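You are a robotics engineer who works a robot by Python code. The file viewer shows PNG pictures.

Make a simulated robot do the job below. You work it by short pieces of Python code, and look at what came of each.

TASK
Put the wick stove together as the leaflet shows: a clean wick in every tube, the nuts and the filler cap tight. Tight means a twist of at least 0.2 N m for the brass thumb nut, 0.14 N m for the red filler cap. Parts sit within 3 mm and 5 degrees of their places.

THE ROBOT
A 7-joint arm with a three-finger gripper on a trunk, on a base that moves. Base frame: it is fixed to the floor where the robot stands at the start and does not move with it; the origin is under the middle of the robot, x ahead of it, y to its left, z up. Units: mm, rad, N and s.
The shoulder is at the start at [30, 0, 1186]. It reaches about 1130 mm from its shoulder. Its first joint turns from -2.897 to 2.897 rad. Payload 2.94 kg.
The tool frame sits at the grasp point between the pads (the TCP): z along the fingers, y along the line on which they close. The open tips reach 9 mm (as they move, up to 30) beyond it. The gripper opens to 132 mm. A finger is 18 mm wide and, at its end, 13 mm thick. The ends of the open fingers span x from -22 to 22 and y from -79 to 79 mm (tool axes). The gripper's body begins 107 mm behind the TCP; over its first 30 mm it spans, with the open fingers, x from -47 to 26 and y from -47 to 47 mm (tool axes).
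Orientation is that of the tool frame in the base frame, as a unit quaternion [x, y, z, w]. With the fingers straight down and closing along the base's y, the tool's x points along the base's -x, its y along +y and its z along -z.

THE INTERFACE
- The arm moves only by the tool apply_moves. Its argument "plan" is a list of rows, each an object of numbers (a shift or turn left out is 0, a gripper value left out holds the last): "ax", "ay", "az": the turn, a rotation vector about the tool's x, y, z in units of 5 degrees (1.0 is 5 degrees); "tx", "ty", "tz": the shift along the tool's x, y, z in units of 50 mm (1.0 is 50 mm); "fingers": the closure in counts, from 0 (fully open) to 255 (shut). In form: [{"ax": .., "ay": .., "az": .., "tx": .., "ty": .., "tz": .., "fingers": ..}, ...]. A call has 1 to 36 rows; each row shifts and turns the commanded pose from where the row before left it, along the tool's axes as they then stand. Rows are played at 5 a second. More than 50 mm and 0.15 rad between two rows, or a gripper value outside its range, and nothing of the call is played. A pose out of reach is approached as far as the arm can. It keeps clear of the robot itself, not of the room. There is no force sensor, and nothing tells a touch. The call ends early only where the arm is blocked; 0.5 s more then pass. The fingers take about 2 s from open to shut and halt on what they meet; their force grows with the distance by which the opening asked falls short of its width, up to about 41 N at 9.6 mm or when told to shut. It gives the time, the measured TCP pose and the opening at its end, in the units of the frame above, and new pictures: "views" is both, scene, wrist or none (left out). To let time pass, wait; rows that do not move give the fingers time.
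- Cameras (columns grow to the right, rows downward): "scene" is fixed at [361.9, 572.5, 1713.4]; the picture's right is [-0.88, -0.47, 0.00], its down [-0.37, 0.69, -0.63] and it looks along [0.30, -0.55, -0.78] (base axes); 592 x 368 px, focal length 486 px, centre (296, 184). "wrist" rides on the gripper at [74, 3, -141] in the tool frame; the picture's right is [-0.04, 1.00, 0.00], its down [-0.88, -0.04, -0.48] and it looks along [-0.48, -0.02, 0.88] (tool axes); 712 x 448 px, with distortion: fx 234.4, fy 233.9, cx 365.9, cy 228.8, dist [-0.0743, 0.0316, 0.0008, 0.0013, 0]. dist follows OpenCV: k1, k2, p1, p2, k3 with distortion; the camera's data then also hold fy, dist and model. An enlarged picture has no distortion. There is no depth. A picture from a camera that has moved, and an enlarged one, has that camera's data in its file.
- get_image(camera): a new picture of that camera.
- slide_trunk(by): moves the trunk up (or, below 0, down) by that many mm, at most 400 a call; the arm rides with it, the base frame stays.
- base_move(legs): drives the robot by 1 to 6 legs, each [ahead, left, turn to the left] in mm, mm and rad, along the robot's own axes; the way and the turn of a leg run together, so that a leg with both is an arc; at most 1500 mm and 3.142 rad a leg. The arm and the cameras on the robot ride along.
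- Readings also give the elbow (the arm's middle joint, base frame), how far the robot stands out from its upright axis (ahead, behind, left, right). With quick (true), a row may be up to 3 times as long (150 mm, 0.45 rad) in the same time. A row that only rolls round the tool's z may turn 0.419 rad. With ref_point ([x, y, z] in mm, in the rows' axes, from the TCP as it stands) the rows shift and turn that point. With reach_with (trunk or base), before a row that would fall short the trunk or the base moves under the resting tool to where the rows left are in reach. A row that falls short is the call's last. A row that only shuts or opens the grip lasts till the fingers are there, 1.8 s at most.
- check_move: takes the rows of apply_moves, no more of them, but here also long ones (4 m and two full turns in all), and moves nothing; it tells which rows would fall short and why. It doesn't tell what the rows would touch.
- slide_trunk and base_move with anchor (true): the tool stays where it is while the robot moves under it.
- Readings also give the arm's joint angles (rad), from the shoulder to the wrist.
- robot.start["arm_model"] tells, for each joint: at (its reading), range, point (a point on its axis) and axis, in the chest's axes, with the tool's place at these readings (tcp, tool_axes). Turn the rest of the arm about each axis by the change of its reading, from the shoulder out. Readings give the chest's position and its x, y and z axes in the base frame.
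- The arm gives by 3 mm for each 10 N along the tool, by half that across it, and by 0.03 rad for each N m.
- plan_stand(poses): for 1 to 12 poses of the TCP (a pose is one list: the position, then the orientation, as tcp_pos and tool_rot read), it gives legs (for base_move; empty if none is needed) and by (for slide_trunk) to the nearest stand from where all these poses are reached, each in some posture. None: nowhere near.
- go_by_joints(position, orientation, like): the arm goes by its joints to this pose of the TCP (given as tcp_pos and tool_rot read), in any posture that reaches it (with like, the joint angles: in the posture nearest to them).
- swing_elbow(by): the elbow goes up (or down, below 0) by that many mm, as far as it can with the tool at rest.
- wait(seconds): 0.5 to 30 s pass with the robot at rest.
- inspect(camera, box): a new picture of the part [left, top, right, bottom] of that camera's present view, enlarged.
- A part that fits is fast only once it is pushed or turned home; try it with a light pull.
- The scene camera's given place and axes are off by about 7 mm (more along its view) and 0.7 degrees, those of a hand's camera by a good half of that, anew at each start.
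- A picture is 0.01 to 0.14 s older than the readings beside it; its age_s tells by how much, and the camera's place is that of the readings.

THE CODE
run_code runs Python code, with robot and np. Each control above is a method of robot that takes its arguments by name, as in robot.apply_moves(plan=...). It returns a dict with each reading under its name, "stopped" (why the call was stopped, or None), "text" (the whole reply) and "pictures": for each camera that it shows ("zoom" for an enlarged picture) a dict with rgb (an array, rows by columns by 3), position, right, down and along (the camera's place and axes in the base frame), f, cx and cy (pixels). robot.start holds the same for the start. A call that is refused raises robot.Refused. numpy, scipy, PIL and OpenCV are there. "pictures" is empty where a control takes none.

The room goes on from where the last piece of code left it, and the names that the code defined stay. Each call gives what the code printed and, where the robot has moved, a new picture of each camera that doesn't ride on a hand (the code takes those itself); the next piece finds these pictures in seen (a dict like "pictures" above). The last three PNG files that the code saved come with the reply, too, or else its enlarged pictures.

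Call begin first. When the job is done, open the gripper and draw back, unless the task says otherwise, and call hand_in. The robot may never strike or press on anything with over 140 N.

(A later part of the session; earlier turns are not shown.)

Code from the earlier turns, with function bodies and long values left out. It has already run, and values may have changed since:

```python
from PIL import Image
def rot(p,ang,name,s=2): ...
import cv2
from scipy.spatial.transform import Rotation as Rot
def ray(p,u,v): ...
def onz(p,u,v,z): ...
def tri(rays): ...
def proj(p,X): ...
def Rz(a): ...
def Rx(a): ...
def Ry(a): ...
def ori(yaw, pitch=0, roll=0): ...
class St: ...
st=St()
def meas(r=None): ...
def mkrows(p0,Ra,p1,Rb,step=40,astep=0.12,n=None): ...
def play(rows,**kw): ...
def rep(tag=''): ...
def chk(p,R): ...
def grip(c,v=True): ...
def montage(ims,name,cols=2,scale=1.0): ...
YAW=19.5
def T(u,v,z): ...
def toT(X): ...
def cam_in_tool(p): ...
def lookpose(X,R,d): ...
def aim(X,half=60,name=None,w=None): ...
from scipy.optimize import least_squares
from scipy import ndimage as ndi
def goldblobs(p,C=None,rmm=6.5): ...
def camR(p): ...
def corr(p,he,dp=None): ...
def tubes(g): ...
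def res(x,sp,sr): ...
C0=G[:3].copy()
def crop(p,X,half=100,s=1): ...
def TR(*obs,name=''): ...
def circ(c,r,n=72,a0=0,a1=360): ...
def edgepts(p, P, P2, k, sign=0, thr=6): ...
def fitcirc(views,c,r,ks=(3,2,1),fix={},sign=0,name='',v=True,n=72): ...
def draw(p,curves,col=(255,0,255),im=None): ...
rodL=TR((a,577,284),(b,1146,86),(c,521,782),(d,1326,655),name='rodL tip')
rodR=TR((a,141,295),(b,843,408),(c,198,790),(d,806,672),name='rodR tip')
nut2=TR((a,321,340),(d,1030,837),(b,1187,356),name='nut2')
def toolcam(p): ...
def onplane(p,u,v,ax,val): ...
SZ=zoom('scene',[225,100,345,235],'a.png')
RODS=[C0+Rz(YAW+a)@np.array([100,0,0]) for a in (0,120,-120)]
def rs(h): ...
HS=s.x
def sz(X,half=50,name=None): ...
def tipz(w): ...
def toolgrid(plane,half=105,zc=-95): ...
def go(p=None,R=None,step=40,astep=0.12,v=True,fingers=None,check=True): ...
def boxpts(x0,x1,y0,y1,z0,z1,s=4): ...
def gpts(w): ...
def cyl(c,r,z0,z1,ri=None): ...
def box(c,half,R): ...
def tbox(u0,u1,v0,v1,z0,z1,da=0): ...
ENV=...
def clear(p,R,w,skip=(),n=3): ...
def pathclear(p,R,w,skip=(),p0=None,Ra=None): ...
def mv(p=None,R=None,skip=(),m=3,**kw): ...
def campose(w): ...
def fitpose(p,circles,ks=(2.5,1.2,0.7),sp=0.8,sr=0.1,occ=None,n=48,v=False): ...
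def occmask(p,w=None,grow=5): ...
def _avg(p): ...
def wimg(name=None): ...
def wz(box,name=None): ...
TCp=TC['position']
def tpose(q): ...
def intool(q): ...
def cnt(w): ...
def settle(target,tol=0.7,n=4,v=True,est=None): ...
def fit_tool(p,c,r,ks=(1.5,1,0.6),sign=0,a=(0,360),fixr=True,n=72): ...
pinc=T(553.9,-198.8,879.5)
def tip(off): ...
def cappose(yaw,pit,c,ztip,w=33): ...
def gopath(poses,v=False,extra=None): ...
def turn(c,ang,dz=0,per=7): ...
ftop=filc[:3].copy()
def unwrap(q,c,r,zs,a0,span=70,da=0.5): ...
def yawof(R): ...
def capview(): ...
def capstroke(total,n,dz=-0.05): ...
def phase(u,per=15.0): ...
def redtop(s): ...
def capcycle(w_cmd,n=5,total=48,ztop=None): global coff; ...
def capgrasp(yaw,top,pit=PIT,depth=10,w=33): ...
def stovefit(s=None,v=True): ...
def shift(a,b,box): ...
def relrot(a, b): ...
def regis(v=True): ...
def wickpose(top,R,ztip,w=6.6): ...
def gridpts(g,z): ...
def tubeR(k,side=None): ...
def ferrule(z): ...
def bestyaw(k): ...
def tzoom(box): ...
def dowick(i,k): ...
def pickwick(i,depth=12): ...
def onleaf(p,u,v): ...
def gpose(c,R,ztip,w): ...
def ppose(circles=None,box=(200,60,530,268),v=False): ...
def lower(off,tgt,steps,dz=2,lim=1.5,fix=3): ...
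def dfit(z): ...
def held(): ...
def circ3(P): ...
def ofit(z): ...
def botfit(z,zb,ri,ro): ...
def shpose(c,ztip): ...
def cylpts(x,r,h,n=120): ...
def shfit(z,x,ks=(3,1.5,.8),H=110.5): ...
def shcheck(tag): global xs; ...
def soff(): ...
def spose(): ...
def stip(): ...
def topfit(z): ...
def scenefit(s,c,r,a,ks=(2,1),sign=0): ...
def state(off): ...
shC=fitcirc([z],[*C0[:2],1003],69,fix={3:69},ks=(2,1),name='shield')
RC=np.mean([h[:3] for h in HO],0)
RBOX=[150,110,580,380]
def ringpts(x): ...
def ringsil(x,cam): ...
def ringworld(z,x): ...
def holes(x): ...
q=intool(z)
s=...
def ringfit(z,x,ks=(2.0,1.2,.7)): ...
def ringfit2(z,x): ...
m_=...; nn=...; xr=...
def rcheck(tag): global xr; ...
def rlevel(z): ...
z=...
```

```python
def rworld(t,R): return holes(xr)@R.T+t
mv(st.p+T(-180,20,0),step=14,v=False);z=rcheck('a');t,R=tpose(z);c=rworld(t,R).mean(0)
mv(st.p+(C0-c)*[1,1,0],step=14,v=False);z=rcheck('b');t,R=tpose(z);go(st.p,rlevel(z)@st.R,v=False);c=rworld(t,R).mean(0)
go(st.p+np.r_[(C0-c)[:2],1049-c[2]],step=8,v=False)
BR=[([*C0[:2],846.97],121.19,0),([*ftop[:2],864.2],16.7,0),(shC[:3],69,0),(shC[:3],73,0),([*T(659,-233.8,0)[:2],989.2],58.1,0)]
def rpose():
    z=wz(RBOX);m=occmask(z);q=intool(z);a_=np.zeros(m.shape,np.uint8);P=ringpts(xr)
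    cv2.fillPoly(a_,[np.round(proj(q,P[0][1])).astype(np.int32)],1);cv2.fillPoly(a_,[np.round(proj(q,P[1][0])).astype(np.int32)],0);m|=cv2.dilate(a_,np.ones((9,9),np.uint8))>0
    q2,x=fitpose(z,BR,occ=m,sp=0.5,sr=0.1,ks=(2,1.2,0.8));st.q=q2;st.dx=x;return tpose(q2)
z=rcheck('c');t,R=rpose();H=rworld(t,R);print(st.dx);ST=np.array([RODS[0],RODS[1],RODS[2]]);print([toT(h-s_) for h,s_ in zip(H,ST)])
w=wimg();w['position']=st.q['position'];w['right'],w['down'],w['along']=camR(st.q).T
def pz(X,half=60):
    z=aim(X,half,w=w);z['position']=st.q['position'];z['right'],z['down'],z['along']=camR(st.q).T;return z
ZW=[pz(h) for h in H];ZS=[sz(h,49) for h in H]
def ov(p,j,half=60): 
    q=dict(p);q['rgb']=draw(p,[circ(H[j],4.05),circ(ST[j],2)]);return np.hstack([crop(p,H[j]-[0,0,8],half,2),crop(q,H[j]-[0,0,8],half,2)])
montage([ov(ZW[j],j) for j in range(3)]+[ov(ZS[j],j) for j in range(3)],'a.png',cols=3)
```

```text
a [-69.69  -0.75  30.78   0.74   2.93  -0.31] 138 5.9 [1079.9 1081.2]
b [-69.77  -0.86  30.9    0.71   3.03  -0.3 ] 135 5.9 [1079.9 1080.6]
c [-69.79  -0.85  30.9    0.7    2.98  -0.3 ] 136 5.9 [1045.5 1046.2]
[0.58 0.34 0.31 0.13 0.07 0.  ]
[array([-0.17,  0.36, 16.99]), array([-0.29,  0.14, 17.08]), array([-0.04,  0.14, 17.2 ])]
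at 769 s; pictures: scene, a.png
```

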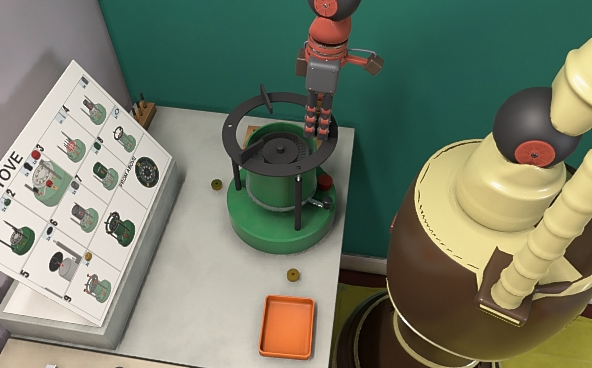

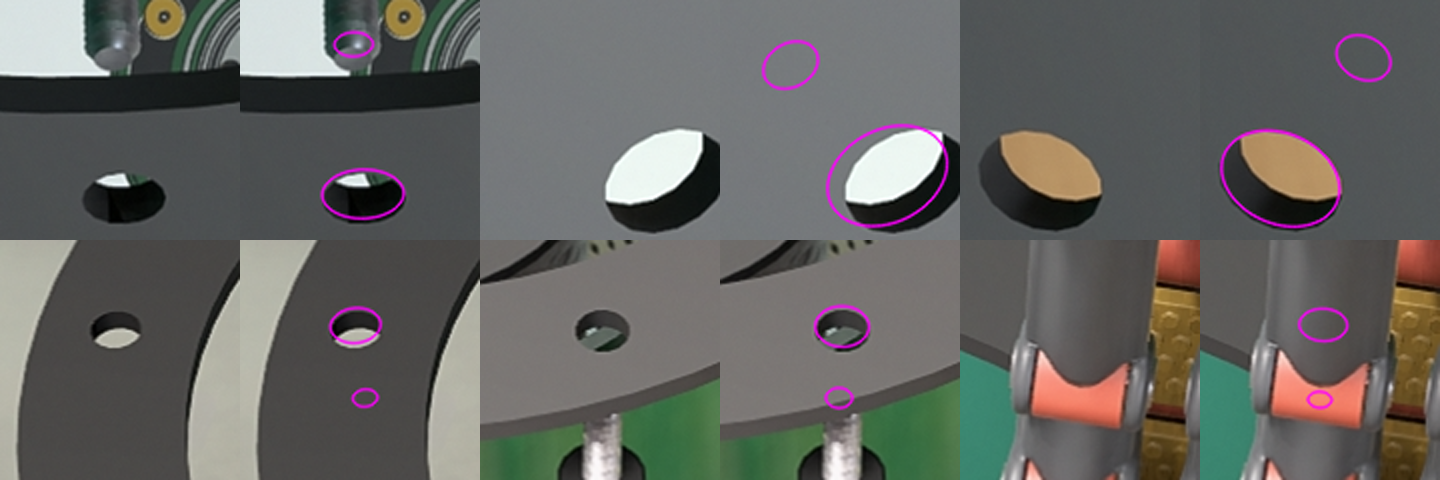

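```python
def holecen(p,X,r=4.05):
    # centre of the hole's top outline: region that differs from the ring's even grey
    u,v=proj(p,X);rp=r*p['f']/np.linalg.norm(X-p['position']);h=int(rp*1.7)+4;u0,v0=int(u)-h,int(v)-h
    c=cv2.GaussianBlur(p['rgb'].astype(np.float32),(0,0),0.6)[v0:v0+2*h,u0:u0+2*h];Y,Xx=np.mgrid[:2*h,:2*h];rr=np.hypot(Xx-h,Y-h)
    bg=np.median(c[(rr>rp*1.35)&(rr<rp*1.7)],0);m=(np.abs(c-bg).max(2)>max(10,bg.mean()*0.3))&(rr<rp*1.45)
    m=cv2.morphologyEx(m.astype(np.uint8),cv2.MORPH_OPEN,np.ones((2,2),np.uint8));pts=np.argwhere(m)[:,::-1].astype(np.int32);hull=cv2.convexHull(pts);mm=np.zeros_like(m);cv2.fillConvexPoly(mm,hull,1)
    M=cv2.moments(mm);return np.array([M['m10']/M['m00']+u0,M['m01']/M['m00']+v0])
HW=[holecen(ZW[j],H[j]) for j in range(3)];HSn=[holecen(ZS[j],H[j]) for j in range(2)]
print([HW[j]-proj(ZW[j],H[j]) for j in range(3)],[HSn[j]-proj(ZS[j],H[j]) for j in range(2)])
def f(y,ws=0): 
    Hh=holes(y)@R.T+t;return np.r_[np.concatenate([proj(ZW[j],Hh[j])-HW[j] for j in range(3)]),(y-xr)*0.3]
s=least_squares(f,xr);x2=s.x;H2=holes(x2)@R.T+t;print(x2,[toT(h-s_) for h,s_ in zip(H2,ST)])
for j in range(2):
    X,e=tri([ray(ZW[j],*HW[j]),ray(ZS[j],*HSn[j])]);print('tri',toT(X-ST[j]),e)
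# studs in the stored calibration views and the first scene zoom
print([toT(x_) for x_ in ST],toT(rodL),toT(rodR))
print('scene stud px err',proj(corr(SZ,HS),ST)-np.array([[149.5,84.5],[332.5,199],[367,27]]))
Image.fromarray(np.zeros((8,8,3),np.uint8)).save('a.png')
```

```text
[array([1.49, 3.28]), array([10.02,  3.47]), array([1.26, 1.83])] [array([1.08, 3.34]), array([1.44, 3.12])]
[-69.53  -0.03  29.73   1.02   3.12  -0.  ] [array([-0.49,  0.63, 17.91]), array([-0.16,  1.21, 17.9 ]), array([-0.82,  1.21, 18.98])]
tri [-0.43  1.04 17.15] [0.74, 0.74]
tri [-0.52  1.43 17.6 ] [0.5, 0.5]
[array([ 759.77, -233.47, 1033.  ]), array([ 609.77, -146.87, 1033.  ]), array([ 609.77, -320.08, 1033.  ])] [ 609.69 -146.79 1033.64] [ 610.21 -320.31 1031.84]
scene stud px err [[-1.57 -0.77]
 [-0.11  0.17]
 [ 0.54 -0.08]]
at 769 s; pictures: a.png
```

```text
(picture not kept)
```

```python
dxr=x2-xr;XR=x2.copy()
def rstate():
    t,R=rpose();Hh=holes(XR)@R.T+t;return Hh,t-st.p
STc=ST.mean(0)
def rtip(): return rstate()[0].mean(0)
go(st.p+np.r_[(STc-H2.mean(0))[:2],-7],step=4,v=False);settle(STc+[0,0,8],est=rtip,n=6,tol=.45)
Hh,g0=rstate();print([toT(h-s_) for h,s_ in zip(Hh,ST)])
for i in range(6):
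    e=(STc-Hh.mean(0))*[1,1,0];go(st.p+[0,0,-1.8]+e*0.5,v=False);Hh,g=rstate();x,m_,nn=ringfit(wz(RBOX),xr,ks=(1.5,.7));print(i,toT(Hh.mean(0)-STc),'give',g-g0,'inhand',x-xr)
    if (g-g0)[2]>1.8 or abs((x-xr)[3:5]).max()>0.8: break
w=wimg();montage([crop(aim(h,60,w=w),h,80,1.5) for h in Hh]+[crop(sz(h,49),h,60,2) for h in Hh[:2]],'a.png',cols=5)
```

```text
settled 5 err [ 0.3   0.11 -0.09]
[array([ 0.3 , -0.45,  7.53]), array([0.69, 0.23, 7.69]), array([-0.09,  0.23,  8.56])]
0 [-0.65 -0.39  6.49] give [-0.6  -0.7   0.35] inhand [-0.08  0.06  0.16 -0.01 -0.01  0.02]
1 [-0.05 -0.12  4.6 ] give [-0.43 -0.33  0.28] inhand [-0.03  0.03  0.15 -0.02 -0.01 -0.05]
2 [ 0.26 -0.04  3.29] give [-0.08 -0.4   0.84] inhand [-0.02  0.07  0.22  0.01 -0.08 -0.06]
3 [0.41 0.11 1.46] give [ 0.14 -0.2   0.81] inhand [ 0.14  0.45  0.52  0.37 -0.07 -0.27]
4 [-0.26  0.19 -0.31] give [-0.35 -0.27  0.78] inhand [ 0.1   0.69  0.48  0.52 -0.1   0.79]
5 [-0.85  0.2  -1.48] give [-1.07 -0.45  1.36] inhand [-0.04  0.39  0.41  0.26 -0.17  0.21]
at 776 s; pictures: scene, a.png
```

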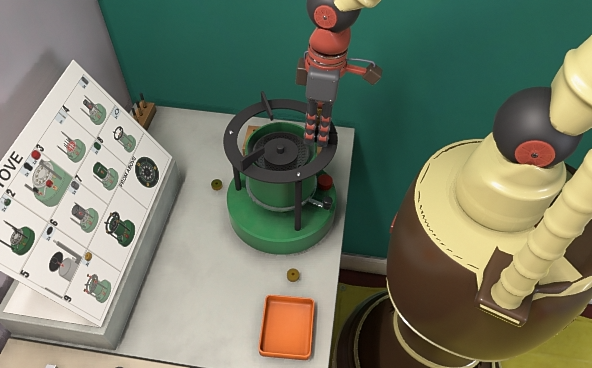

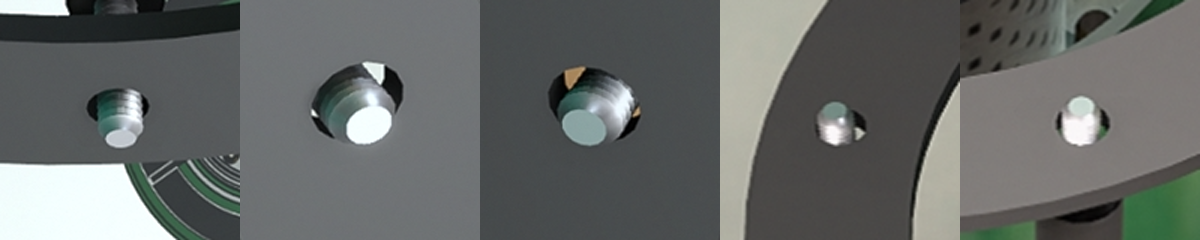

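```python
g1=g.copy()
for i in range(10):
    e=(STc-Hh.mean(0))*[1,1,0];go(st.p+[0,0,-2]+(e*0.4 if i<3 else 0),v=False);Hh,g=rstate();print(i,toT(Hh.mean(0)-STc),'give',g-g1)
    if (g-g1)[2]>2: break
x,m_,nn=ringfit(wz(RBOX),xr,ks=(1.5,.7));print(x-xr)
w=wimg();montage([crop(aim(h,60,w=w),h,80,1.5) for h in Hh]+[crop(sz(h,49),h,60,2) for h in Hh[:2]],'a.png',cols=5)
```

```text
0 [-0.29  0.44 -3.93] give [ 0.11  0.43 -0.39]
1 [-0.15 -0.18 -6.3 ] give [ 0.29  0.07 -0.69]
2 [ 0.06 -0.46 -8.81] give [ 0.52 -0.19 -1.24]
3 [  0.17  -0.34 -10.85] give [ 0.6  -0.04 -1.25]
4 [  0.03  -0.22 -12.41] give [ 0.43 -0.07 -0.88]
5 [  0.33   0.12 -14.15] give [ 0.48  0.35 -0.93]
6 [  0.52   0.26 -14.33] give [0.59 0.5  0.78]
7 [  0.55   0.24 -14.36] give [0.62 0.51 2.76]
[ 0.04  0.52  0.44  0.06 -0.07 -0.17]
at 780 s; pictures: scene, a.png
```

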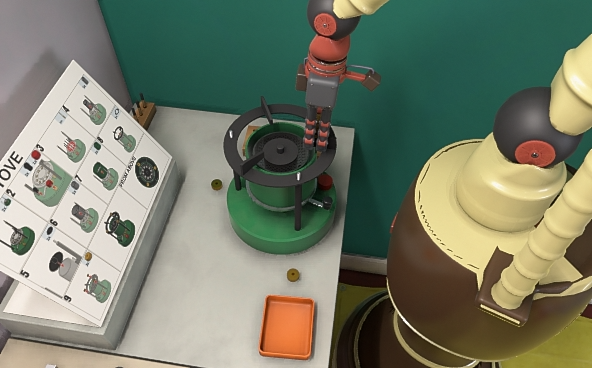

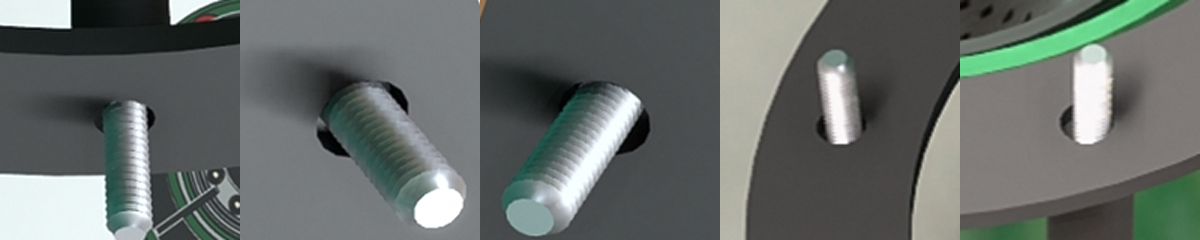

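```python
go(st.p+[0,0,3],v=False);grip(cnt(22));go(st.p+[0,0,45],step=12,v=False)
ENV['ring']=cyl(C0,114,1014.5,1018.8,86)
for j,a in enumerate((60,180,-60)): ENV['fin%d'%j]=box(C0*[1,1,0]+Rz(YAW+a)@[80,0,0]+[0,0,1034],np.array([31,3.5,15]),Rz(YAW+a))
mv([*st.p[:2],1130],ori(YAW),v=False);grip(0)
VV=[]
for yaw,pit in[(0,-20),(-70,-15),(70,-15)]:
    R=ori(YAW+yaw,pit);mv(lookpose([*C0[:2],1020],R,290),R,v=False);z=aim([*C0[:2],1020],165)
    z,_=fitpose(z,BR[2:]+[([*C0[:2],1018.7],113.9,0)],occ=occmask(z),sp=.5);VV.append(z)
RO=fitcirc(VV,[*C0[:2],1018.7],113.9,ks=(1.5,1),name='ring');RI=fitcirc(VV,[*C0[:2],1018.7],86,ks=(1.5,1),name='ring in')
ST[:,2]=1033.5
montage([draw(z,[circ(x_,1.8) for x_ in ST]+[circ(RO,RO[3])]) for z in VV[:1]],'a.png')
N1=T(606.2,-63.7,796.5);Rn=ori(YAW);mv([*st.p[:2],1130],Rn,v=False);grip(cnt(44));mv([*N1[:2],1130],v=False);mv([*N1[:2],860])
z=aim(N1,60);x=fitcirc([z],N1,13.6,fix={2:796.5},ks=(1.5,1),name='nut');h=fitcirc([z],x[:3],3.2,fix={2:796.5},ks=(1,.6),name='hole')
Image.fromarray(draw(z,[circ(x,x[3]),circ(h,h[3]),circ([*x[:2],780.5],x[3])])).save('b.png')
```

```text
grip 213 w 21.7
grip 0 w 131.5
ring [ 660.3  -233.4  1018.42] r 113.06 med 0.05 195
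ring in [ 660.04 -233.44 1015.11] r 86.15 med 0.15 157
grip 170 w 43.9
 t 804.9 p [593.1 140.4 859.1] err [ 0.41 -1.91 -0.9 ] rot err [-0.26  0.19 -0.05] w 43.9 q [-0.62  0.06  0.85  1.92  0.    0.32  0.28]
nut [604.82 -64.49 796.5 ] r 13.63 med 0.05 102
hole [604.8 -64.5 796.5] r 3.38 med 0.01 102
at 805 s; pictures: scene, a.png, b.png
```

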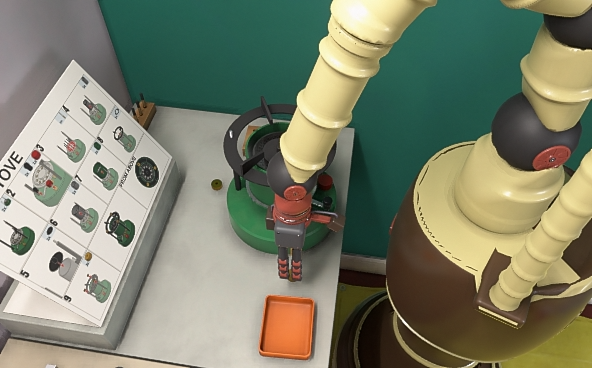

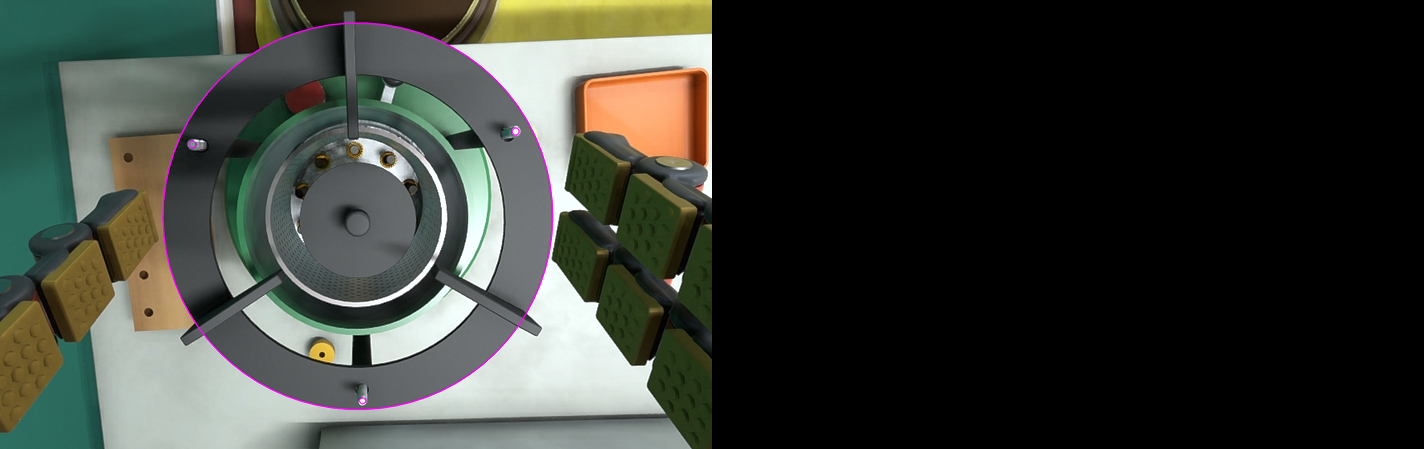

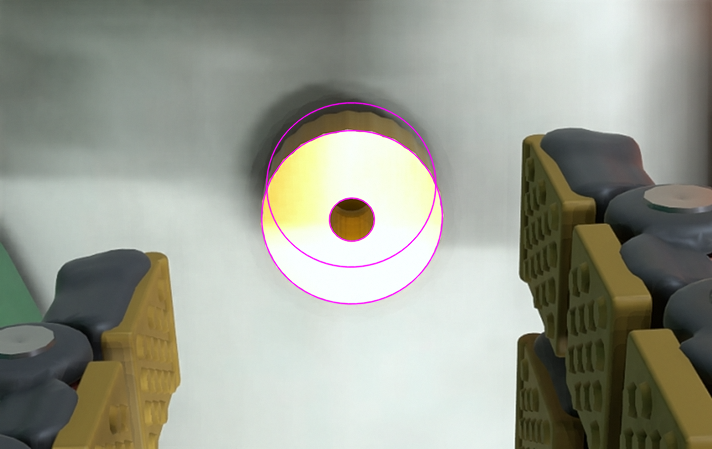

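```python
NBOX=[310,160,430,236]
def nutfit(z,c):
    h,_=fit_tool(z,c,3.42,ks=(1.6,.8,.5),fixr=False);o,r=fit_tool(z,h,13.8,ks=(1,.6),fixr=False,a=[(150,210),(-40,40)]);return h,round(_,2),round(r,2)
def picknut(N,Rn,nm,ztip=782.7):
    global noff
    z=aim(N,60);h=fitcirc([z],N,3.42,fix={2:793},ks=(2,1,.6),name='hole');N=h[:3]
    p=np.array([*N[:2],ztip])-Rn[:,2]*tipz(27);mv(p+[0,0,16],Rn,skip=(nm,),v=False);settle(p+[0,0,16],n=2,v=False);mv(st.p-[0,0,15],skip=(nm,),m=-1,step=8,v=False);settle(p,n=4,tol=.8)
    z0=wz(NBOX);grip(cnt(25));grip(255);st.last=robot.wait(seconds=0.5);z=wz(NBOX);t,R=tpose(z);c=R.T@(N-t);c[:2]=0;print(nutfit(z,c));noff=nutfit(z,c)[0]
    for dz in(5,15):
        go(st.p+[0,0,dz],step=5,v=False);z=wz(NBOX);print(nutfit(z,noff),st.last['gripper_width'])
    noff=nutfit(z,noff)[0];ENV.pop(nm,None)
    montage([z0,draw(intool(z),[circ(noff,3.42),circ(noff,13.8),circ(noff+[0,0,12],13.8)])],'a.png',scale=.7)
picknut(T(606.2,-64.2,793),Rn,'nut1')
```

```text
hole [606.   -64.51 793.  ] r 3.43 med 0.02 102
settled 3 err [-0.58 -0.24  0.34]
grip 207 w 26.2
grip 255 w 25.4
(array([-2.83,  0.7 , 20.11]), np.float64(3.23), np.float64(13.96))
(array([-2.53,  0.59, 20.11]), np.float64(3.49), np.float64(13.96)) 25.4
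(array([-2.54,  0.59, 20.11]), np.float64(3.49), np.float64(13.95)) 25.4
at 814 s; pictures: scene, a.png
```

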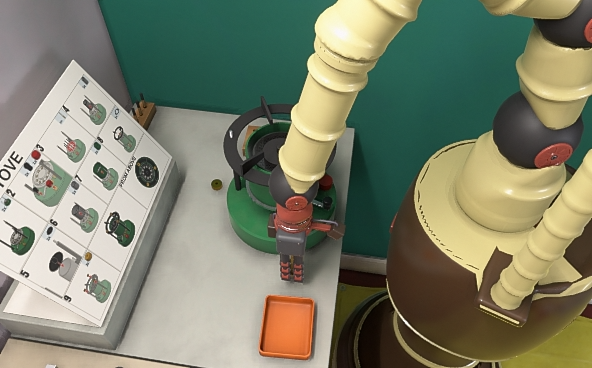

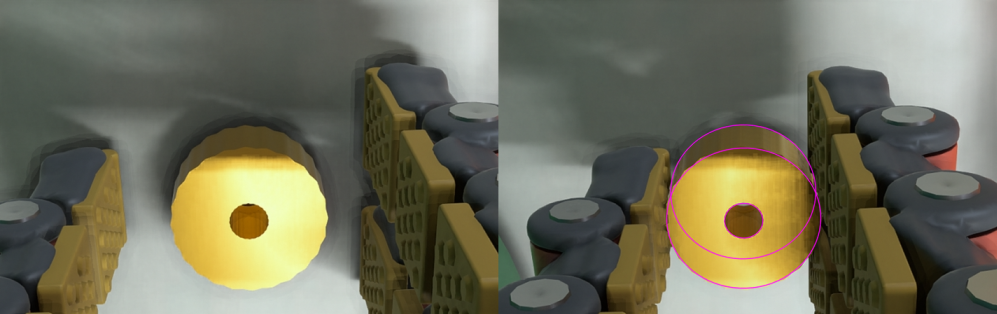

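```python
mv([*st.p[:2],1100],step=25,v=False);R9=ori(YAW+90);S1=ST[1].copy();mv([*S1[:2],1100],R9,step=25,v=False);mv([*S1[:2],1033.5+32+14],step=10)
BN=[(RO[:3],RO[3],0),([*RO[:2],1018.5],86,0),(shC[:3],69,0),(shC[:3],73,0)]
def npose(box=(220,100,520,289)):
    z=wz(box);m=occmask(z);q=intool(z);mm=np.zeros(m.shape,np.uint8);cv2.fillConvexPoly(mm,cv2.convexHull(np.round(proj(q,np.vstack([circ([0,0,13],16),circ([0,0,33],16)]))).astype(np.int32)),1)
    q2,x=fitpose(z,BN,occ=m|(mm>0),sp=0.45,sr=0.08,ks=(2,1.2,0.8));st.q=q2;st.dx=x;return tpose(q2)
def nz(box=NBOX):
    z=wz(box);z['position']=st.q['position'];z['right'],z['down'],z['along']=camR(st.q).T;return z
t,R=npose();print(st.dx,t-st.p);z=nz([310,140,430,216]);z=nz();s=sz(t+R@[0,0,30],48)
c=t+R@[-0.9,0.6,16.5];print(nutfit(z,[-0.9,0.6,16.5]))
s2=dict(s);s2['rgb']=draw(s,[circ(c,13.6),circ(c-[0,0,12],13.6),circ(S1,1.8)])
montage([crop(s,c-[0,0,15],75,3),crop(s2,c-[0,0,15],75,3),draw(z,[circ(S1,1.8),circ(S1-[0,0,15],4.05)])],'a.png',cols=3,scale=.75)
```

```text
t 821.0 p [ 626.9   63.  1077.9] err [ 3.07 -2.1  -1.6 ] rot err [-0.09  0.07 -0.38] w 25.4 q [-0.39 -0.25  0.55  2.05 -0.    0.8  -1.51]
[-0.34  0.26 -0.05  0.04  0.06  0.01] [ 2.36 -1.72 -0.86]
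(array([-0.86,  0.63, 16.5 ]), np.float64(3.39), np.float64(13.67))
at 821 s; pictures: scene, a.png
```

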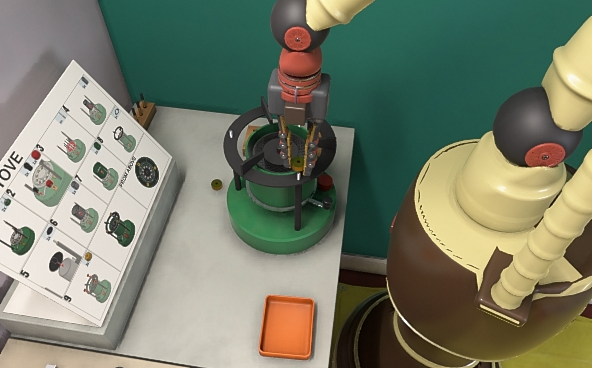

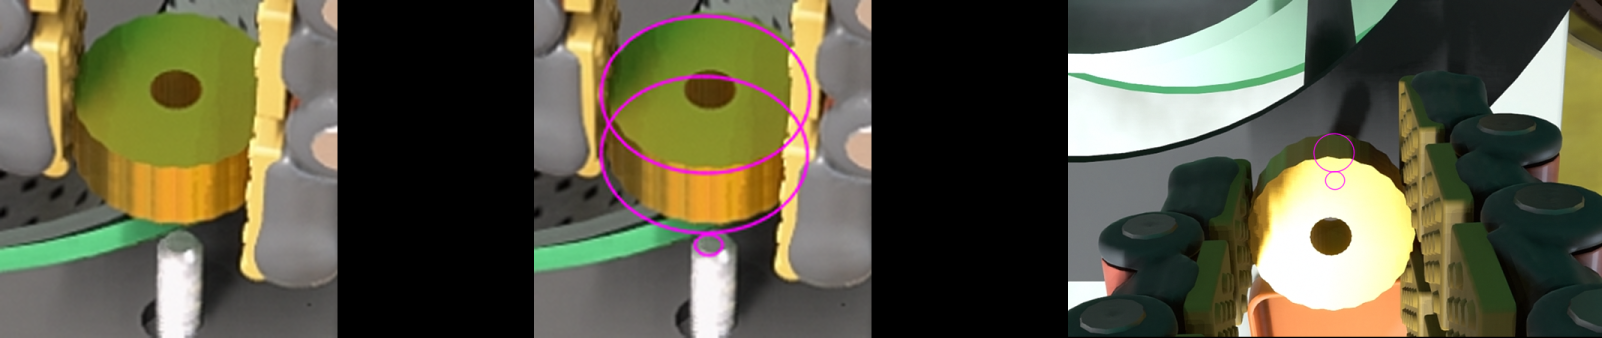

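```python
noff=nutfit(z,[-0.4,0.6,15.5])[0];print(noff)
def state(off):
    t,R=npose();return t+R@off,t-st.p
def ntip(): return state(noff)[0]
def nutdown(S):
    go(st.p+(S+[0,0,21]-ntip())*[1,1,1],step=5,v=False);settle(S+[0,0,19],est=ntip,n=7,tol=.45)
    k,g0=state(noff)
    for i in range(11):
        e=(S-k)*[1,1,0];go(st.p+[0,0,-1.8]+(e*0.5 if i<4 else 0),v=False);k,g=state(noff);print(i,toT(k-S),'give',g-g0)
        if (g-g0)[2]>2.0: break
    return k,g0
k,g0=nutdown(S1);s=sz(S1,48);z=nz();print(nutfit(z,noff));montage([crop(s,S1,75,3),z],'a.png',scale=.75)
```

```text
[-0.4   0.64 15.5 ]
settled 6 err [-0.84 -0.73  0.09]
0 [-0.27  0.36 17.36] give [0.05 0.63 0.07]
1 [ 0.33 -0.16 15.48] give [ 0.6   0.45 -0.01]
2 [ 0.66  0.25 15.06] give [0.96 0.92 1.37]
3 [ 0.18  0.55 12.31] give [0.66 1.31 0.42]
4 [ 0.28  0.53 10.57] give [0.76 1.32 0.48]
5 [-0.3   0.38  9.53] give [0.25 0.99 1.24]
6 [-0.03  0.1   6.23] give [ 0.62  0.81 -0.26]
7 [ 0.02 -0.03  4.23] give [ 0.7   0.72 -0.46]
8 [-0.36 -0.07  3.73] give [0.35 0.5  0.84]
9 [-0.23 -0.19  3.6 ] give [0.51 0.44 2.51]
(array([-0.15,  0.68, 15.5 ]), np.float64(3.35), np.float64(13.55))
at 830 s; pictures: scene, a.png
```

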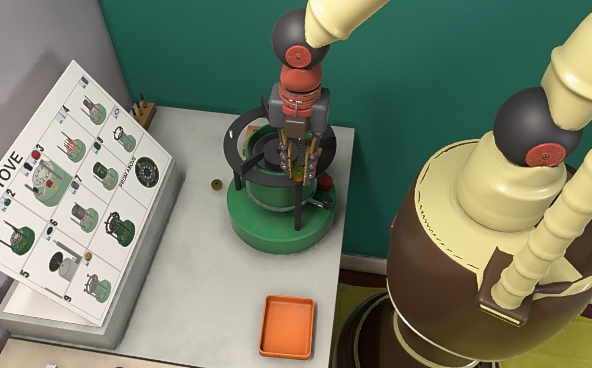

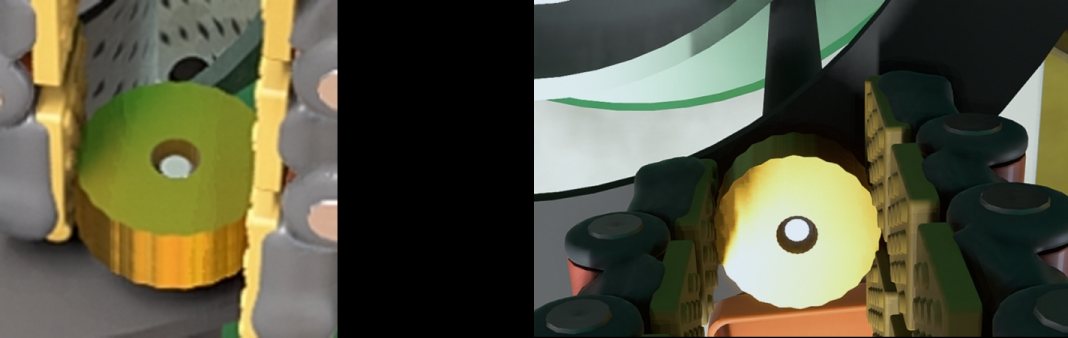

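```python
def toothphase(z,c,ns=(24,)):
    q=intool(z);a=np.radians(np.arange(120,240,0.5));rs=np.arange(12,15.2,0.05)
    A,Rr=np.meshgrid(a,rs,indexing='ij');P=np.stack([c[0]+Rr*np.cos(A),c[1]+Rr*np.sin(A),0*A+c[2]],-1);uv=proj(q,P.reshape(-1,3)).reshape(*A.shape,2).astype(np.float32)
    im=cv2.remap(cv2.GaussianBlur(z['rgb'].astype(np.float32),(0,0),.7),uv[...,0],uv[...,1],cv2.INTER_CUBIC);g=np.linalg.norm(im[:,4:]-im[:,:-4],axis=2)**3
    r=(g*rs[2:-2]).sum(1)/g.sum(1);r=r-ndi.uniform_filter1d(r,30);o=[]
    for n_ in ns:
        f=(r*np.hanning(len(r))*np.exp(1j*n_*(a-np.pi))).sum();o.append((round(float(np.degrees(np.angle(f))/n_),1),round(float(abs(f)/len(r)*4),3)))
    return o
print(toothphase(z,nutfit(z,noff)[0],(20,22,24,26,28,30)))
def nutlook(S):
    t,R=npose();z=nz();c,r=fit_tool(z,noff,13.6,ks=(1.5,.7),a=[(130,230),(-40,40)]);lag=(yawof(R)-yawof(st.R)+180)%360-180
    return z,c,t,R,lag
def roll(ang,dz=0,dxy=(0,0)):
    n=int(np.ceil(abs(ang)/8));p0,Ra=st.p.copy(),st.R.copy()
    gopath([(p0+np.r_[dxy,dz]*i/n,Rz(ang*i/n)@Ra) for i in range(1,n+1)])
def yawrel(): return (yawof(st.R)-YAW+180)%360-180
NT={}
def nutstroke(S,total,stepa=37.5,key=1):
    Z=[];prev=None;slip=False
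    for i in range(int(round(total/stepa))+1):
        if i: roll(-stepa,-0.12);NT[key]=NT.get(key,0)+stepa
        z,c,t,R,lag=nutlook(S);ph=toothphase(z,c)[0];Z.append(crop(intool(z),c,110))
        print(round(yawrel()),'lag',round(lag,2),'phase',ph,'nut in hand',c[:2],'top',toT(t+R@c-S),'give',t-st.p-g0)
        if prev is not None and abs((ph[0]-prev+7.5)%15-7.5)>2: slip=True;break
        prev=ph[0]
    return Z,slip
go(st.p+[0,0,1.0],v=False);Z,slip=nutstroke(S1,225);montage(Z,'a.png',cols=7)
```

```text
[(-0.6, 0.031), (-0.5, 0.094), (-0.4, 0.128), (-0.4, 0.096), (-0.5, 0.035), (-1.8, 0.002)]
90 lag -0.26 phase (-0.4, 0.128) nut in hand [-0.15  0.68] top [-0.27 -0.45  3.6 ] give [0.54 0.44 1.51]
52 lag -0.28 phase (-1.0, 0.099) nut in hand [-0.14  0.69] top [-0.02 -0.07  3.58] give [0.55 0.49 1.61]
15 lag 0.09 phase (-0.5, 0.13) nut in hand [-0.1   0.66] top [0.57 0.29 2.75] give [0.66 0.76 0.9 ]
-22 lag -0.27 phase (-0.4, 0.133) nut in hand [-0.06  0.67] top [0.41 0.16 2.92] give [0.26 0.48 1.19]
-60 lag -0.04 phase (-1.4, 0.083) nut in hand [-0.06  0.61] top [ 0.29 -0.22  3.45] give [-0.13  0.36  1.84]
-98 lag -0.31 phase (0.0, 0.214) nut in hand [-0.03  0.67] top [1.56 0.55 2.78] give [0.64 1.79 1.29]
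-135 lag -0.3 phase (-0.9, 0.13) nut in hand [-0.01  0.62] top [0.77 0.17 2.49] give [0.13 1.51 1.12]
at 838 s; pictures: scene, a.png
```

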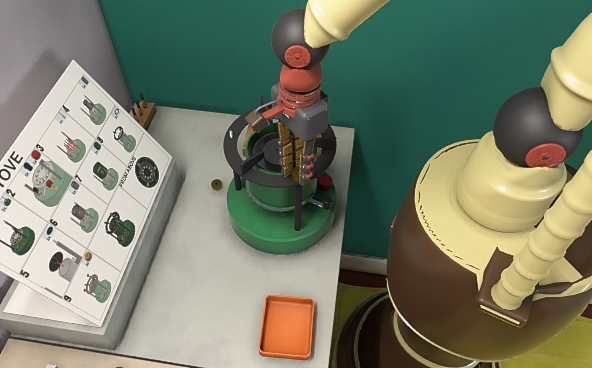

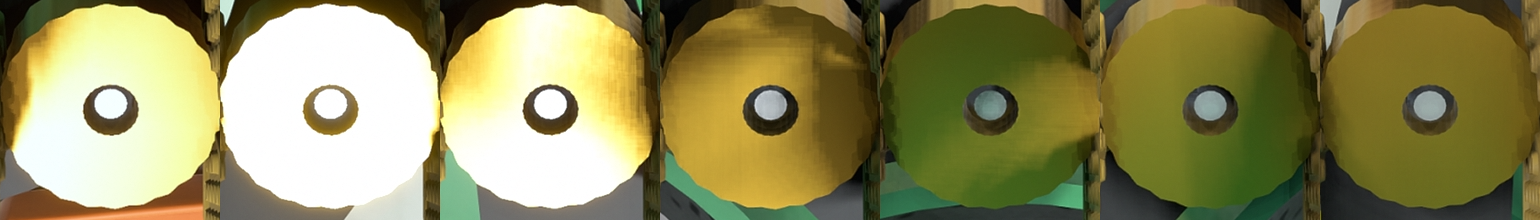

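```python
def regrip(S,wc,ztop,y0=120):
    global g0
    grip(cnt(38),v=False);roll(y0-yawrel())
    t=settle([*S[:2],ztop+15.5]-st.R@[0,0.6,0],est=lambda:npose()[0],n=5,tol=.5,v=False);g0=t-st.p
    return grip(cnt(wc),v=False)
for c_ in range(2):
    print('w',regrip(S1,20.5,S1[2]+2.6-c_*1.0));Z,slip=nutstroke(S1,262.5)
    if slip: break
print(NT);montage(Z,'a.png',cols=8,scale=.8)
```

```text
w 25.9
120 lag -0.06 phase (-0.4, 0.119) nut in hand [-0.4  0.7] top [-0.11 -0.12  2.46] give [ 0.64 -0.12  0.  ]
82 lag 0.12 phase (-0.2, 0.128) nut in hand [-0.33  0.73] top [ 0.35 -0.06  2.66] give [ 1.18 -0.36  0.31]
45 lag 0.11 phase (-1.0, 0.127) nut in hand [-0.14  0.76] top [0.49 0.26 2.46] give [ 1.05 -0.24  0.24]
8 lag -0.05 phase (-0.5, 0.131) nut in hand [0.02 0.7 ] top [0.47 0.15 2.07] give [ 0.83 -0.47 -0.03]
-30 lag -0.02 phase (0.2, 0.154) nut in hand [-0.02  0.69] top [0.63 0.28 1.79] give [ 0.42 -0.4  -0.19]
-68 lag 0.03 phase (-0.3, 0.185) nut in hand [0.04 0.69] top [0.68 0.18 1.58] give [ 0.13 -0.37 -0.28]
-105 lag -0.03 phase (-1.0, 0.14) nut in hand [0.13 0.75] top [ 0.56 -0.12  1.46] give [-0.12 -0.3  -0.28]
-142 lag -0.31 phase (-1.2, 0.128) nut in hand [0.25 0.68] top [ 0.06 -0.37  1.35] give [-0.46 -0.43 -0.27]
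w 26.1
120 lag -0.15 phase (6.4, 0.135) nut in hand [-0.66  0.61] top [-0.38  0.28  0.73] give [ 0.27  0.05 -0.7 ]
82 lag -0.33 phase (6.5, 0.126) nut in hand [-0.68  0.67] top [0.54 0.76 0.5 ] give [ 0.91  0.16 -0.82]
45 lag -0.22 phase (6.8, 0.144) nut in hand [-0.56  0.65] top [0.88 0.66 0.07] give [ 0.79 -0.02 -1.12]
8 lag -0.27 phase (6.1, 0.129) nut in hand [-0.4   0.67] top [1.22 0.45 0.47] give [ 0.87 -0.09 -0.6 ]
-30 lag -0.12 phase (5.7, 0.153) nut in hand [-0.16  0.6 ] top [ 1.48  0.   -0.23] give [ 0.97 -0.16 -1.18]
-68 lag -0.27 phase (5.8, 0.056) nut in hand [-0.05  0.58] top [ 0.67 -0.44  0.06] give [ 0.2  -0.72 -0.77]
-105 lag -0.17 phase (5.9, 0.15) nut in hand [0.17 0.6 ] top [ 0.95 -0.16 -0.3 ] give [ 0.26 -0.18 -1.01]
-142 lag -0.11 phase (5.6, 0.127) nut in hand [0.16 0.63] top [-0.42 -0.63  0.22] give [-0.87 -0.61 -0.36]
{1: 750.0}
at 877 s; pictures: scene, a.png
```

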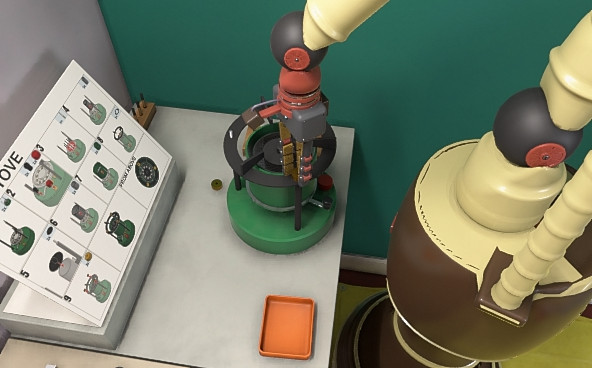

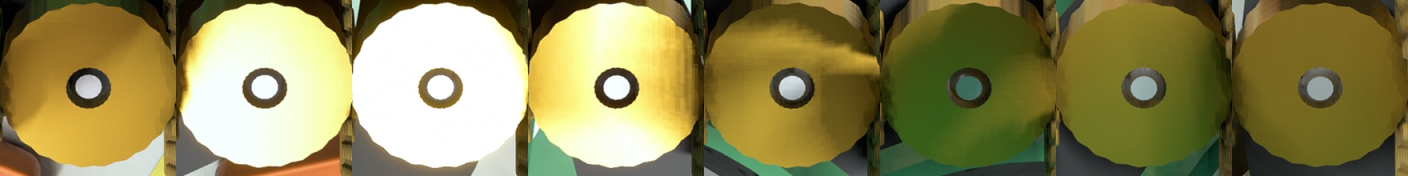

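```python
sref=sz(C0+[0,0,0],70)
for c_ in range(2):
    print('w',regrip(S1,20.5,S1[2]+0.3-c_*0.7));Z,slip=nutstroke(S1,262.5)
    if slip: break
print(NT);montage(Z,'a.png',cols=8,scale=.8)
```

```text
w 25.9
120 lag -0.34 phase (-1.5, 0.122) nut in hand [-0.87  0.11] top [-0.31  0.18  0.19] give [-0.33 -0.86  0.  ]
82 lag -0.12 phase (-1.2, 0.132) nut in hand [-0.82  0.12] top [0.41 0.56 0.18] give [-0.21 -0.49  0.11]
45 lag -0.34 phase (-0.4, 0.108) nut in hand [-0.69  0.17] top [ 0.76  0.57 -0.72] give [-0.33 -0.31 -0.66]
8 lag -0.45 phase (0.1, 0.134) nut in hand [-0.5   0.11] top [ 0.39 -0.03 -0.45] give [-0.64 -0.61 -0.28]
-30 lag -0.29 phase (0.8, 0.112) nut in hand [-0.53  0.09] top [ 1.14  0.03 -0.61] give [-0.15 -0.02 -0.32]
-68 lag -0.23 phase (4.4, 0.061) nut in hand [-0.48  0.11] top [ 0.79 -0.31 -0.73] give [-0.13 -0.24 -0.31]
{1: 937.5}
at 894 s; pictures: scene, a.png
```

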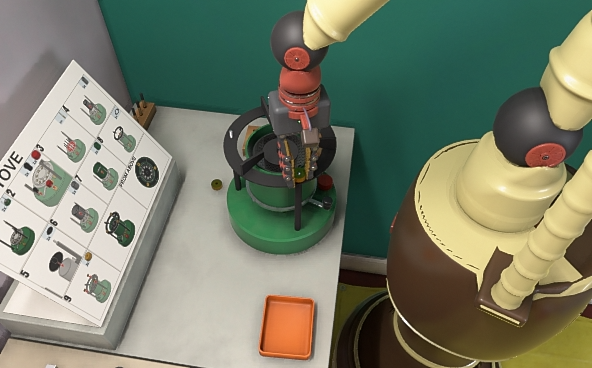

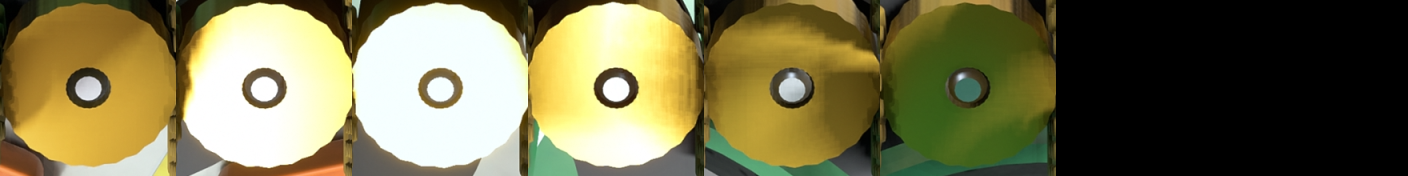

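```python
def fine(S,n,stepa=6,key=1):
    o=[]
    for i in range(n):
        roll(-stepa);NT[key]=NT.get(key,0)+stepa;z,c,t,R,lag=nutlook(S);ph=toothphase(z,c)[0];o.append(ph[0]);print(round(yawrel()),'lag',round(lag,2),'phase',ph,'top',toT(t+R@c-S))
    return z
z=fine(S1,9);s=sz(C0,70);print(shift(sref,s,(120,230,470,368)));Image.fromarray(crop(intool(z),noff,110)).save('a.png')
```

```text
-74 lag -0.37 phase (0.3, 0.162) top [ 0.68 -0.39 -0.54]
-80 lag -0.41 phase (0.4, 0.212) top [ 0.35 -0.37 -0.85]
-86 lag -0.51 phase (1.6, 0.176) top [ 0.43 -0.37 -0.51]
-92 lag -0.28 phase (3.4, 0.046) top [ 0.82 -0.39 -0.89]
-98 lag -0.4 phase (-0.6, 0.051) top [ 0.57 -0.46 -0.67]
-104 lag -0.46 phase (0.6, 0.088) top [ 0.42 -0.49 -0.72]
-110 lag -0.64 phase (0.5, 0.121) top [ 0.63 -0.32 -0.66]
-116 lag -0.32 phase (0.7, 0.129) top [ 0.59 -0.4  -0.74]
-122 lag -0.47 phase (0.6, 0.136) top [ 0.46 -0.31 -0.65]
[-0.04 -0.02]
at 898 s; pictures: scene, a.png
```

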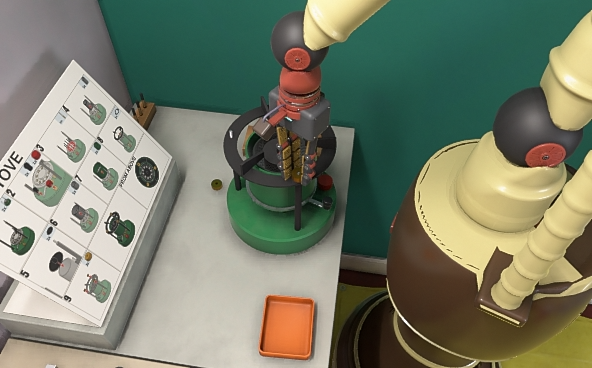

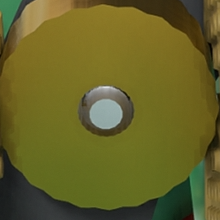

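```python
def nutstroke(S,total,stepa=37.5,key=1,v=True):
    Z=[];prev=None;slip=False;log=[]
    for i in range(int(round(total/stepa))+1):
        if i: roll(-stepa,-0.13);NT[key]=NT.get(key,0)+stepa
        z,c,t,R,lag=nutlook(S);ph=toothphase(z,c)[0];Z.append(crop(intool(z),c,110));top=toT(t+R@c-S)
        log.append('%d: lag %.2f ph %.1f%s top %.1f'%(yawrel(),lag,ph[0],'' if ph[1]>0.09 else '?',top[2]))
        if ph[1]>0.09:
            if prev is not None and abs((ph[0]-prev+7.5)%15-7.5)>2: slip=True;break
            prev=ph[0]
    print(' | '.join(log));return Z,slip
for c_ in range(2):
    print('w',regrip(S1,20.5,S1[2]-0.6-c_*0.6));Z,slip=nutstroke(S1,262.5)
    if slip: break
print(NT);montage(Z,'a.png',cols=8,scale=.8)
```

```text
w 25.5
120: lag -0.35 ph 2.0 top -0.6 | 82: lag -0.23 ph 1.9 top -0.5 | 45: lag -0.28 ph 2.4 top -0.6 | 7: lag -0.42 ph 2.8 top -0.8 | -30: lag -0.45 ph 5.3 top -0.3
{1: 1141.5}
at 912 s; pictures: scene, a.png
```

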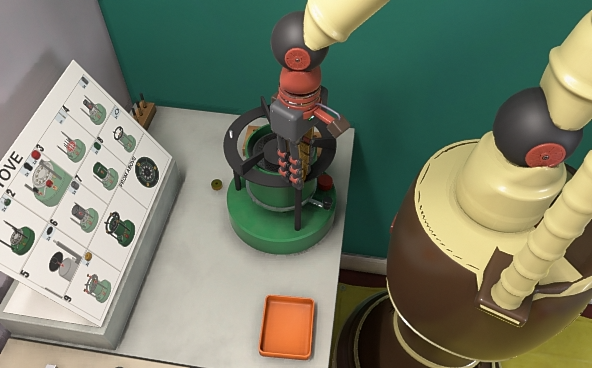

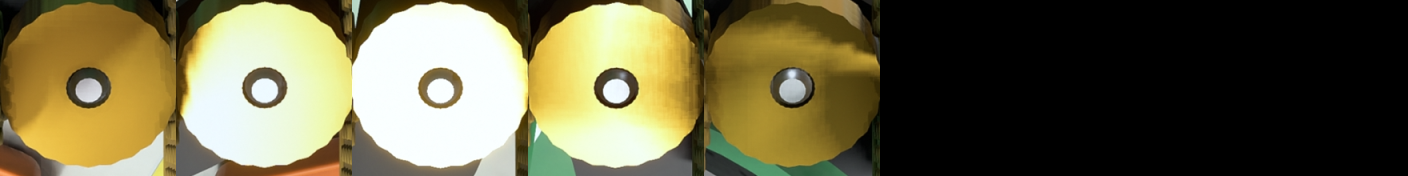

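```python
z=fine(S1,6,5);s=sz(C0,70);print(shift(sref,s,(120,230,470,368)));Image.fromarray(crop(intool(z),noff,110)).save('a.png')
```

```text
-35 lag -0.34 phase (-0.7, 0.175) top [ 0.82  0.28 -0.18]
-40 lag -0.11 phase (6.6, 0.1) top [0.83 0.47 0.43]
-45 lag 0.1 phase (6.2, 0.082) top [0.85 0.34 0.04]
-50 lag -0.3 phase (-1.3, 0.114) top [0.88 0.28 0.17]
-55 lag -0.07 phase (-5.9, 0.085) top [0.88 0.09 0.26]
-60 lag 0.06 phase (2.7, 0.124) top [ 0.74  0.16 -0.24]
[-0.12  0.02]
at 915 s; pictures: scene, a.png
```

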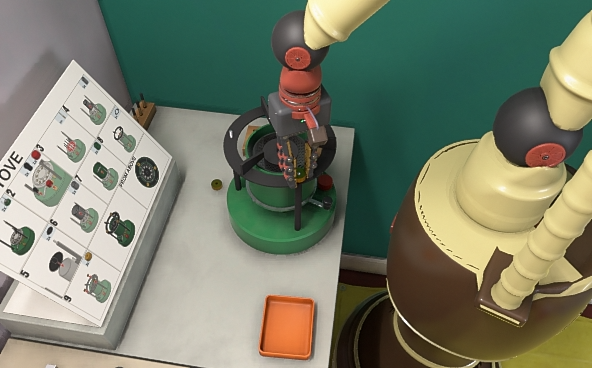

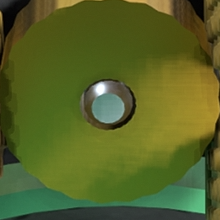

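```python
def relrot(a,b):
    ga=cv2.cvtColor(a['rgb'],cv2.COLOR_RGB2GRAY);gb=cv2.cvtColor(b['rgb'],cv2.COLOR_RGB2GRAY)
    m=(~occmask(a,26,10)&~occmask(a,38,10)).astype(np.uint8);m[365:]=0
    p0=cv2.goodFeaturesToTrack(ga,600,0.004,6,mask=m);p1,ok,_=cv2.calcOpticalFlowPyrLK(ga,gb,p0,None,winSize=(15,15));ok=ok[:,0]>0;p0=p0[ok,0];p1=p1[ok,0];X=[];K=[]
    for j,(u,v) in enumerate(p0):
        if ray(a,u,v)[1][2]>-0.15: continue
        P=onz(a,u,v,1020)
        if np.linalg.norm((P-C0)[:2])>115:
            P=onz(a,u,v,800)
            if toT(P)[0]<500: P=onz(a,u,v,0)
        elif np.linalg.norm((P-C0)[:2])<85: P=onz(a,u,v,990)
        X.append(P);K.append(j)
    s=least_squares(lambda y:np.r_[(proj(corr(a,np.zeros(6),y),np.array(X))-p1[K]).ravel()],np.zeros(6),loss='cauchy',f_scale=0.1);return s.x
def release_torque():
    a=wimg();grip(cnt(38),v=False);b=wimg();x=relrot(a,b);print('spring back',x,'-> N m',round(-np.radians(x[5])/0.03,2))
release_torque()
print('w',regrip(S1,0,S1[2]-0.6,y0=60));z,c,t,R,lag=nutlook(S1);print(lag,toothphase(z,c));z=fine(S1,10,4);release_torque()
s=sz(C0,70);print(shift(sref,s,(120,230,470,368)));Image.fromarray(crop(intool(z),noff,110)).save('a.png')
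```

```text
spring back [ 1.5  -0.1  -0.81  0.15 -0.16 -0.99] -> N m 0.57
w 25.5
-0.4840900808711126 [(4.5, 0.105)]
56 lag -0.05 phase (3.4, 0.095) top [ 0.57  0.4  -0.13]
52 lag 0.27 phase (1.9, 0.131) top [ 0.3   0.26 -0.38]
48 lag -0.15 phase (-1.0, 0.15) top [ 0.85  0.64 -0.31]
44 lag 0.23 phase (-2.0, 0.113) top [ 0.62  0.44 -0.33]
40 lag 0.05 phase (-2.6, 0.143) top [ 0.49  0.35 -0.53]
36 lag 0.21 phase (-3.9, 0.144) top [ 0.63  0.36 -0.42]
32 lag 0.03 phase (-6.6, 0.132) top [ 1.03  0.64 -0.36]
28 lag 0.32 phase (6.3, 0.136) top [ 0.72  0.33 -0.85]
24 lag 0.29 phase (5.0, 0.13) top [ 0.61  0.2  -0.87]
20 lag 0.4 phase (4.8, 0.131) top [ 1.03  0.34 -0.88]
spring back [-0.98  1.09 -0.28  0.33 -0.62 -1.1 ] -> N m 0.64
[-0.3  -0.05]
at 928 s; pictures: scene, a.png
```

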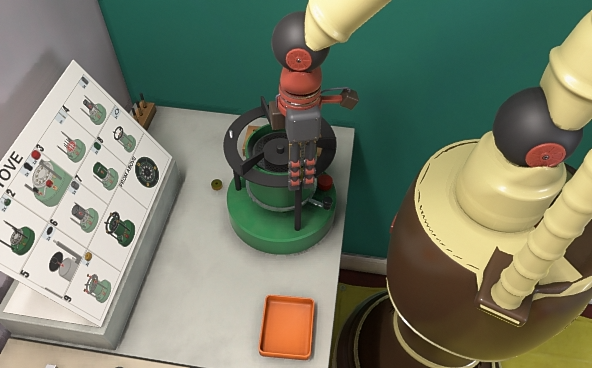

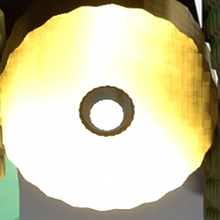

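```python
ENV['nutL']=cyl(S1,14,1018,1034);go(st.p+[0,0,45],step=15,v=False)
s=sz(C0,70)
def scheck(s):
    o=[]
    for nm,X in(('cap',ftop+[0,0,3]),('knob',pinc+[0,0,8])):
        u,v=proj(s,X).astype(int);o.append((nm,shift(sref,s,(u-38,v-32,min(u+38,591),min(v+32,367)))))
    print(o,'px; mm per px',round(1075/s['f'],2))
mv([*st.p[:2],1120],ori(YAW),v=False);grip(cnt(42));N2=np.array([*nut2[:2],796.5])
for a in(-60,-30,0,30,60): print(a,clear(np.array([*N2[:2],813]),ori(YAW+a),42,skip=('nut2','table'),n=2))
mv(T(830,-280,1120),v=False);s=sz(C0,70);scheck(s);montage([sref,s],'a.png',scale=.7)
```

```text
grip 174 w 41.5
-60 [(12.6, 'tank'), (15.7, 'rod0')]
-30 [(-4.0, 'rod0'), (6.5, 'shield')]
0 [(4.5, 'shield'), (18.5, 'ring')]
30 [(2.4, 'tank'), (18.5, 'ring')]
60 [(2.2, 'tank'), (21.3, 'ring')]
[('cap', array([0.09, 0.45], dtype=float32)), ('knob', array([-0.1, -0. ], dtype=float32))] px; mm per px 0.52
at 933 s; pictures: scene, a.png
```

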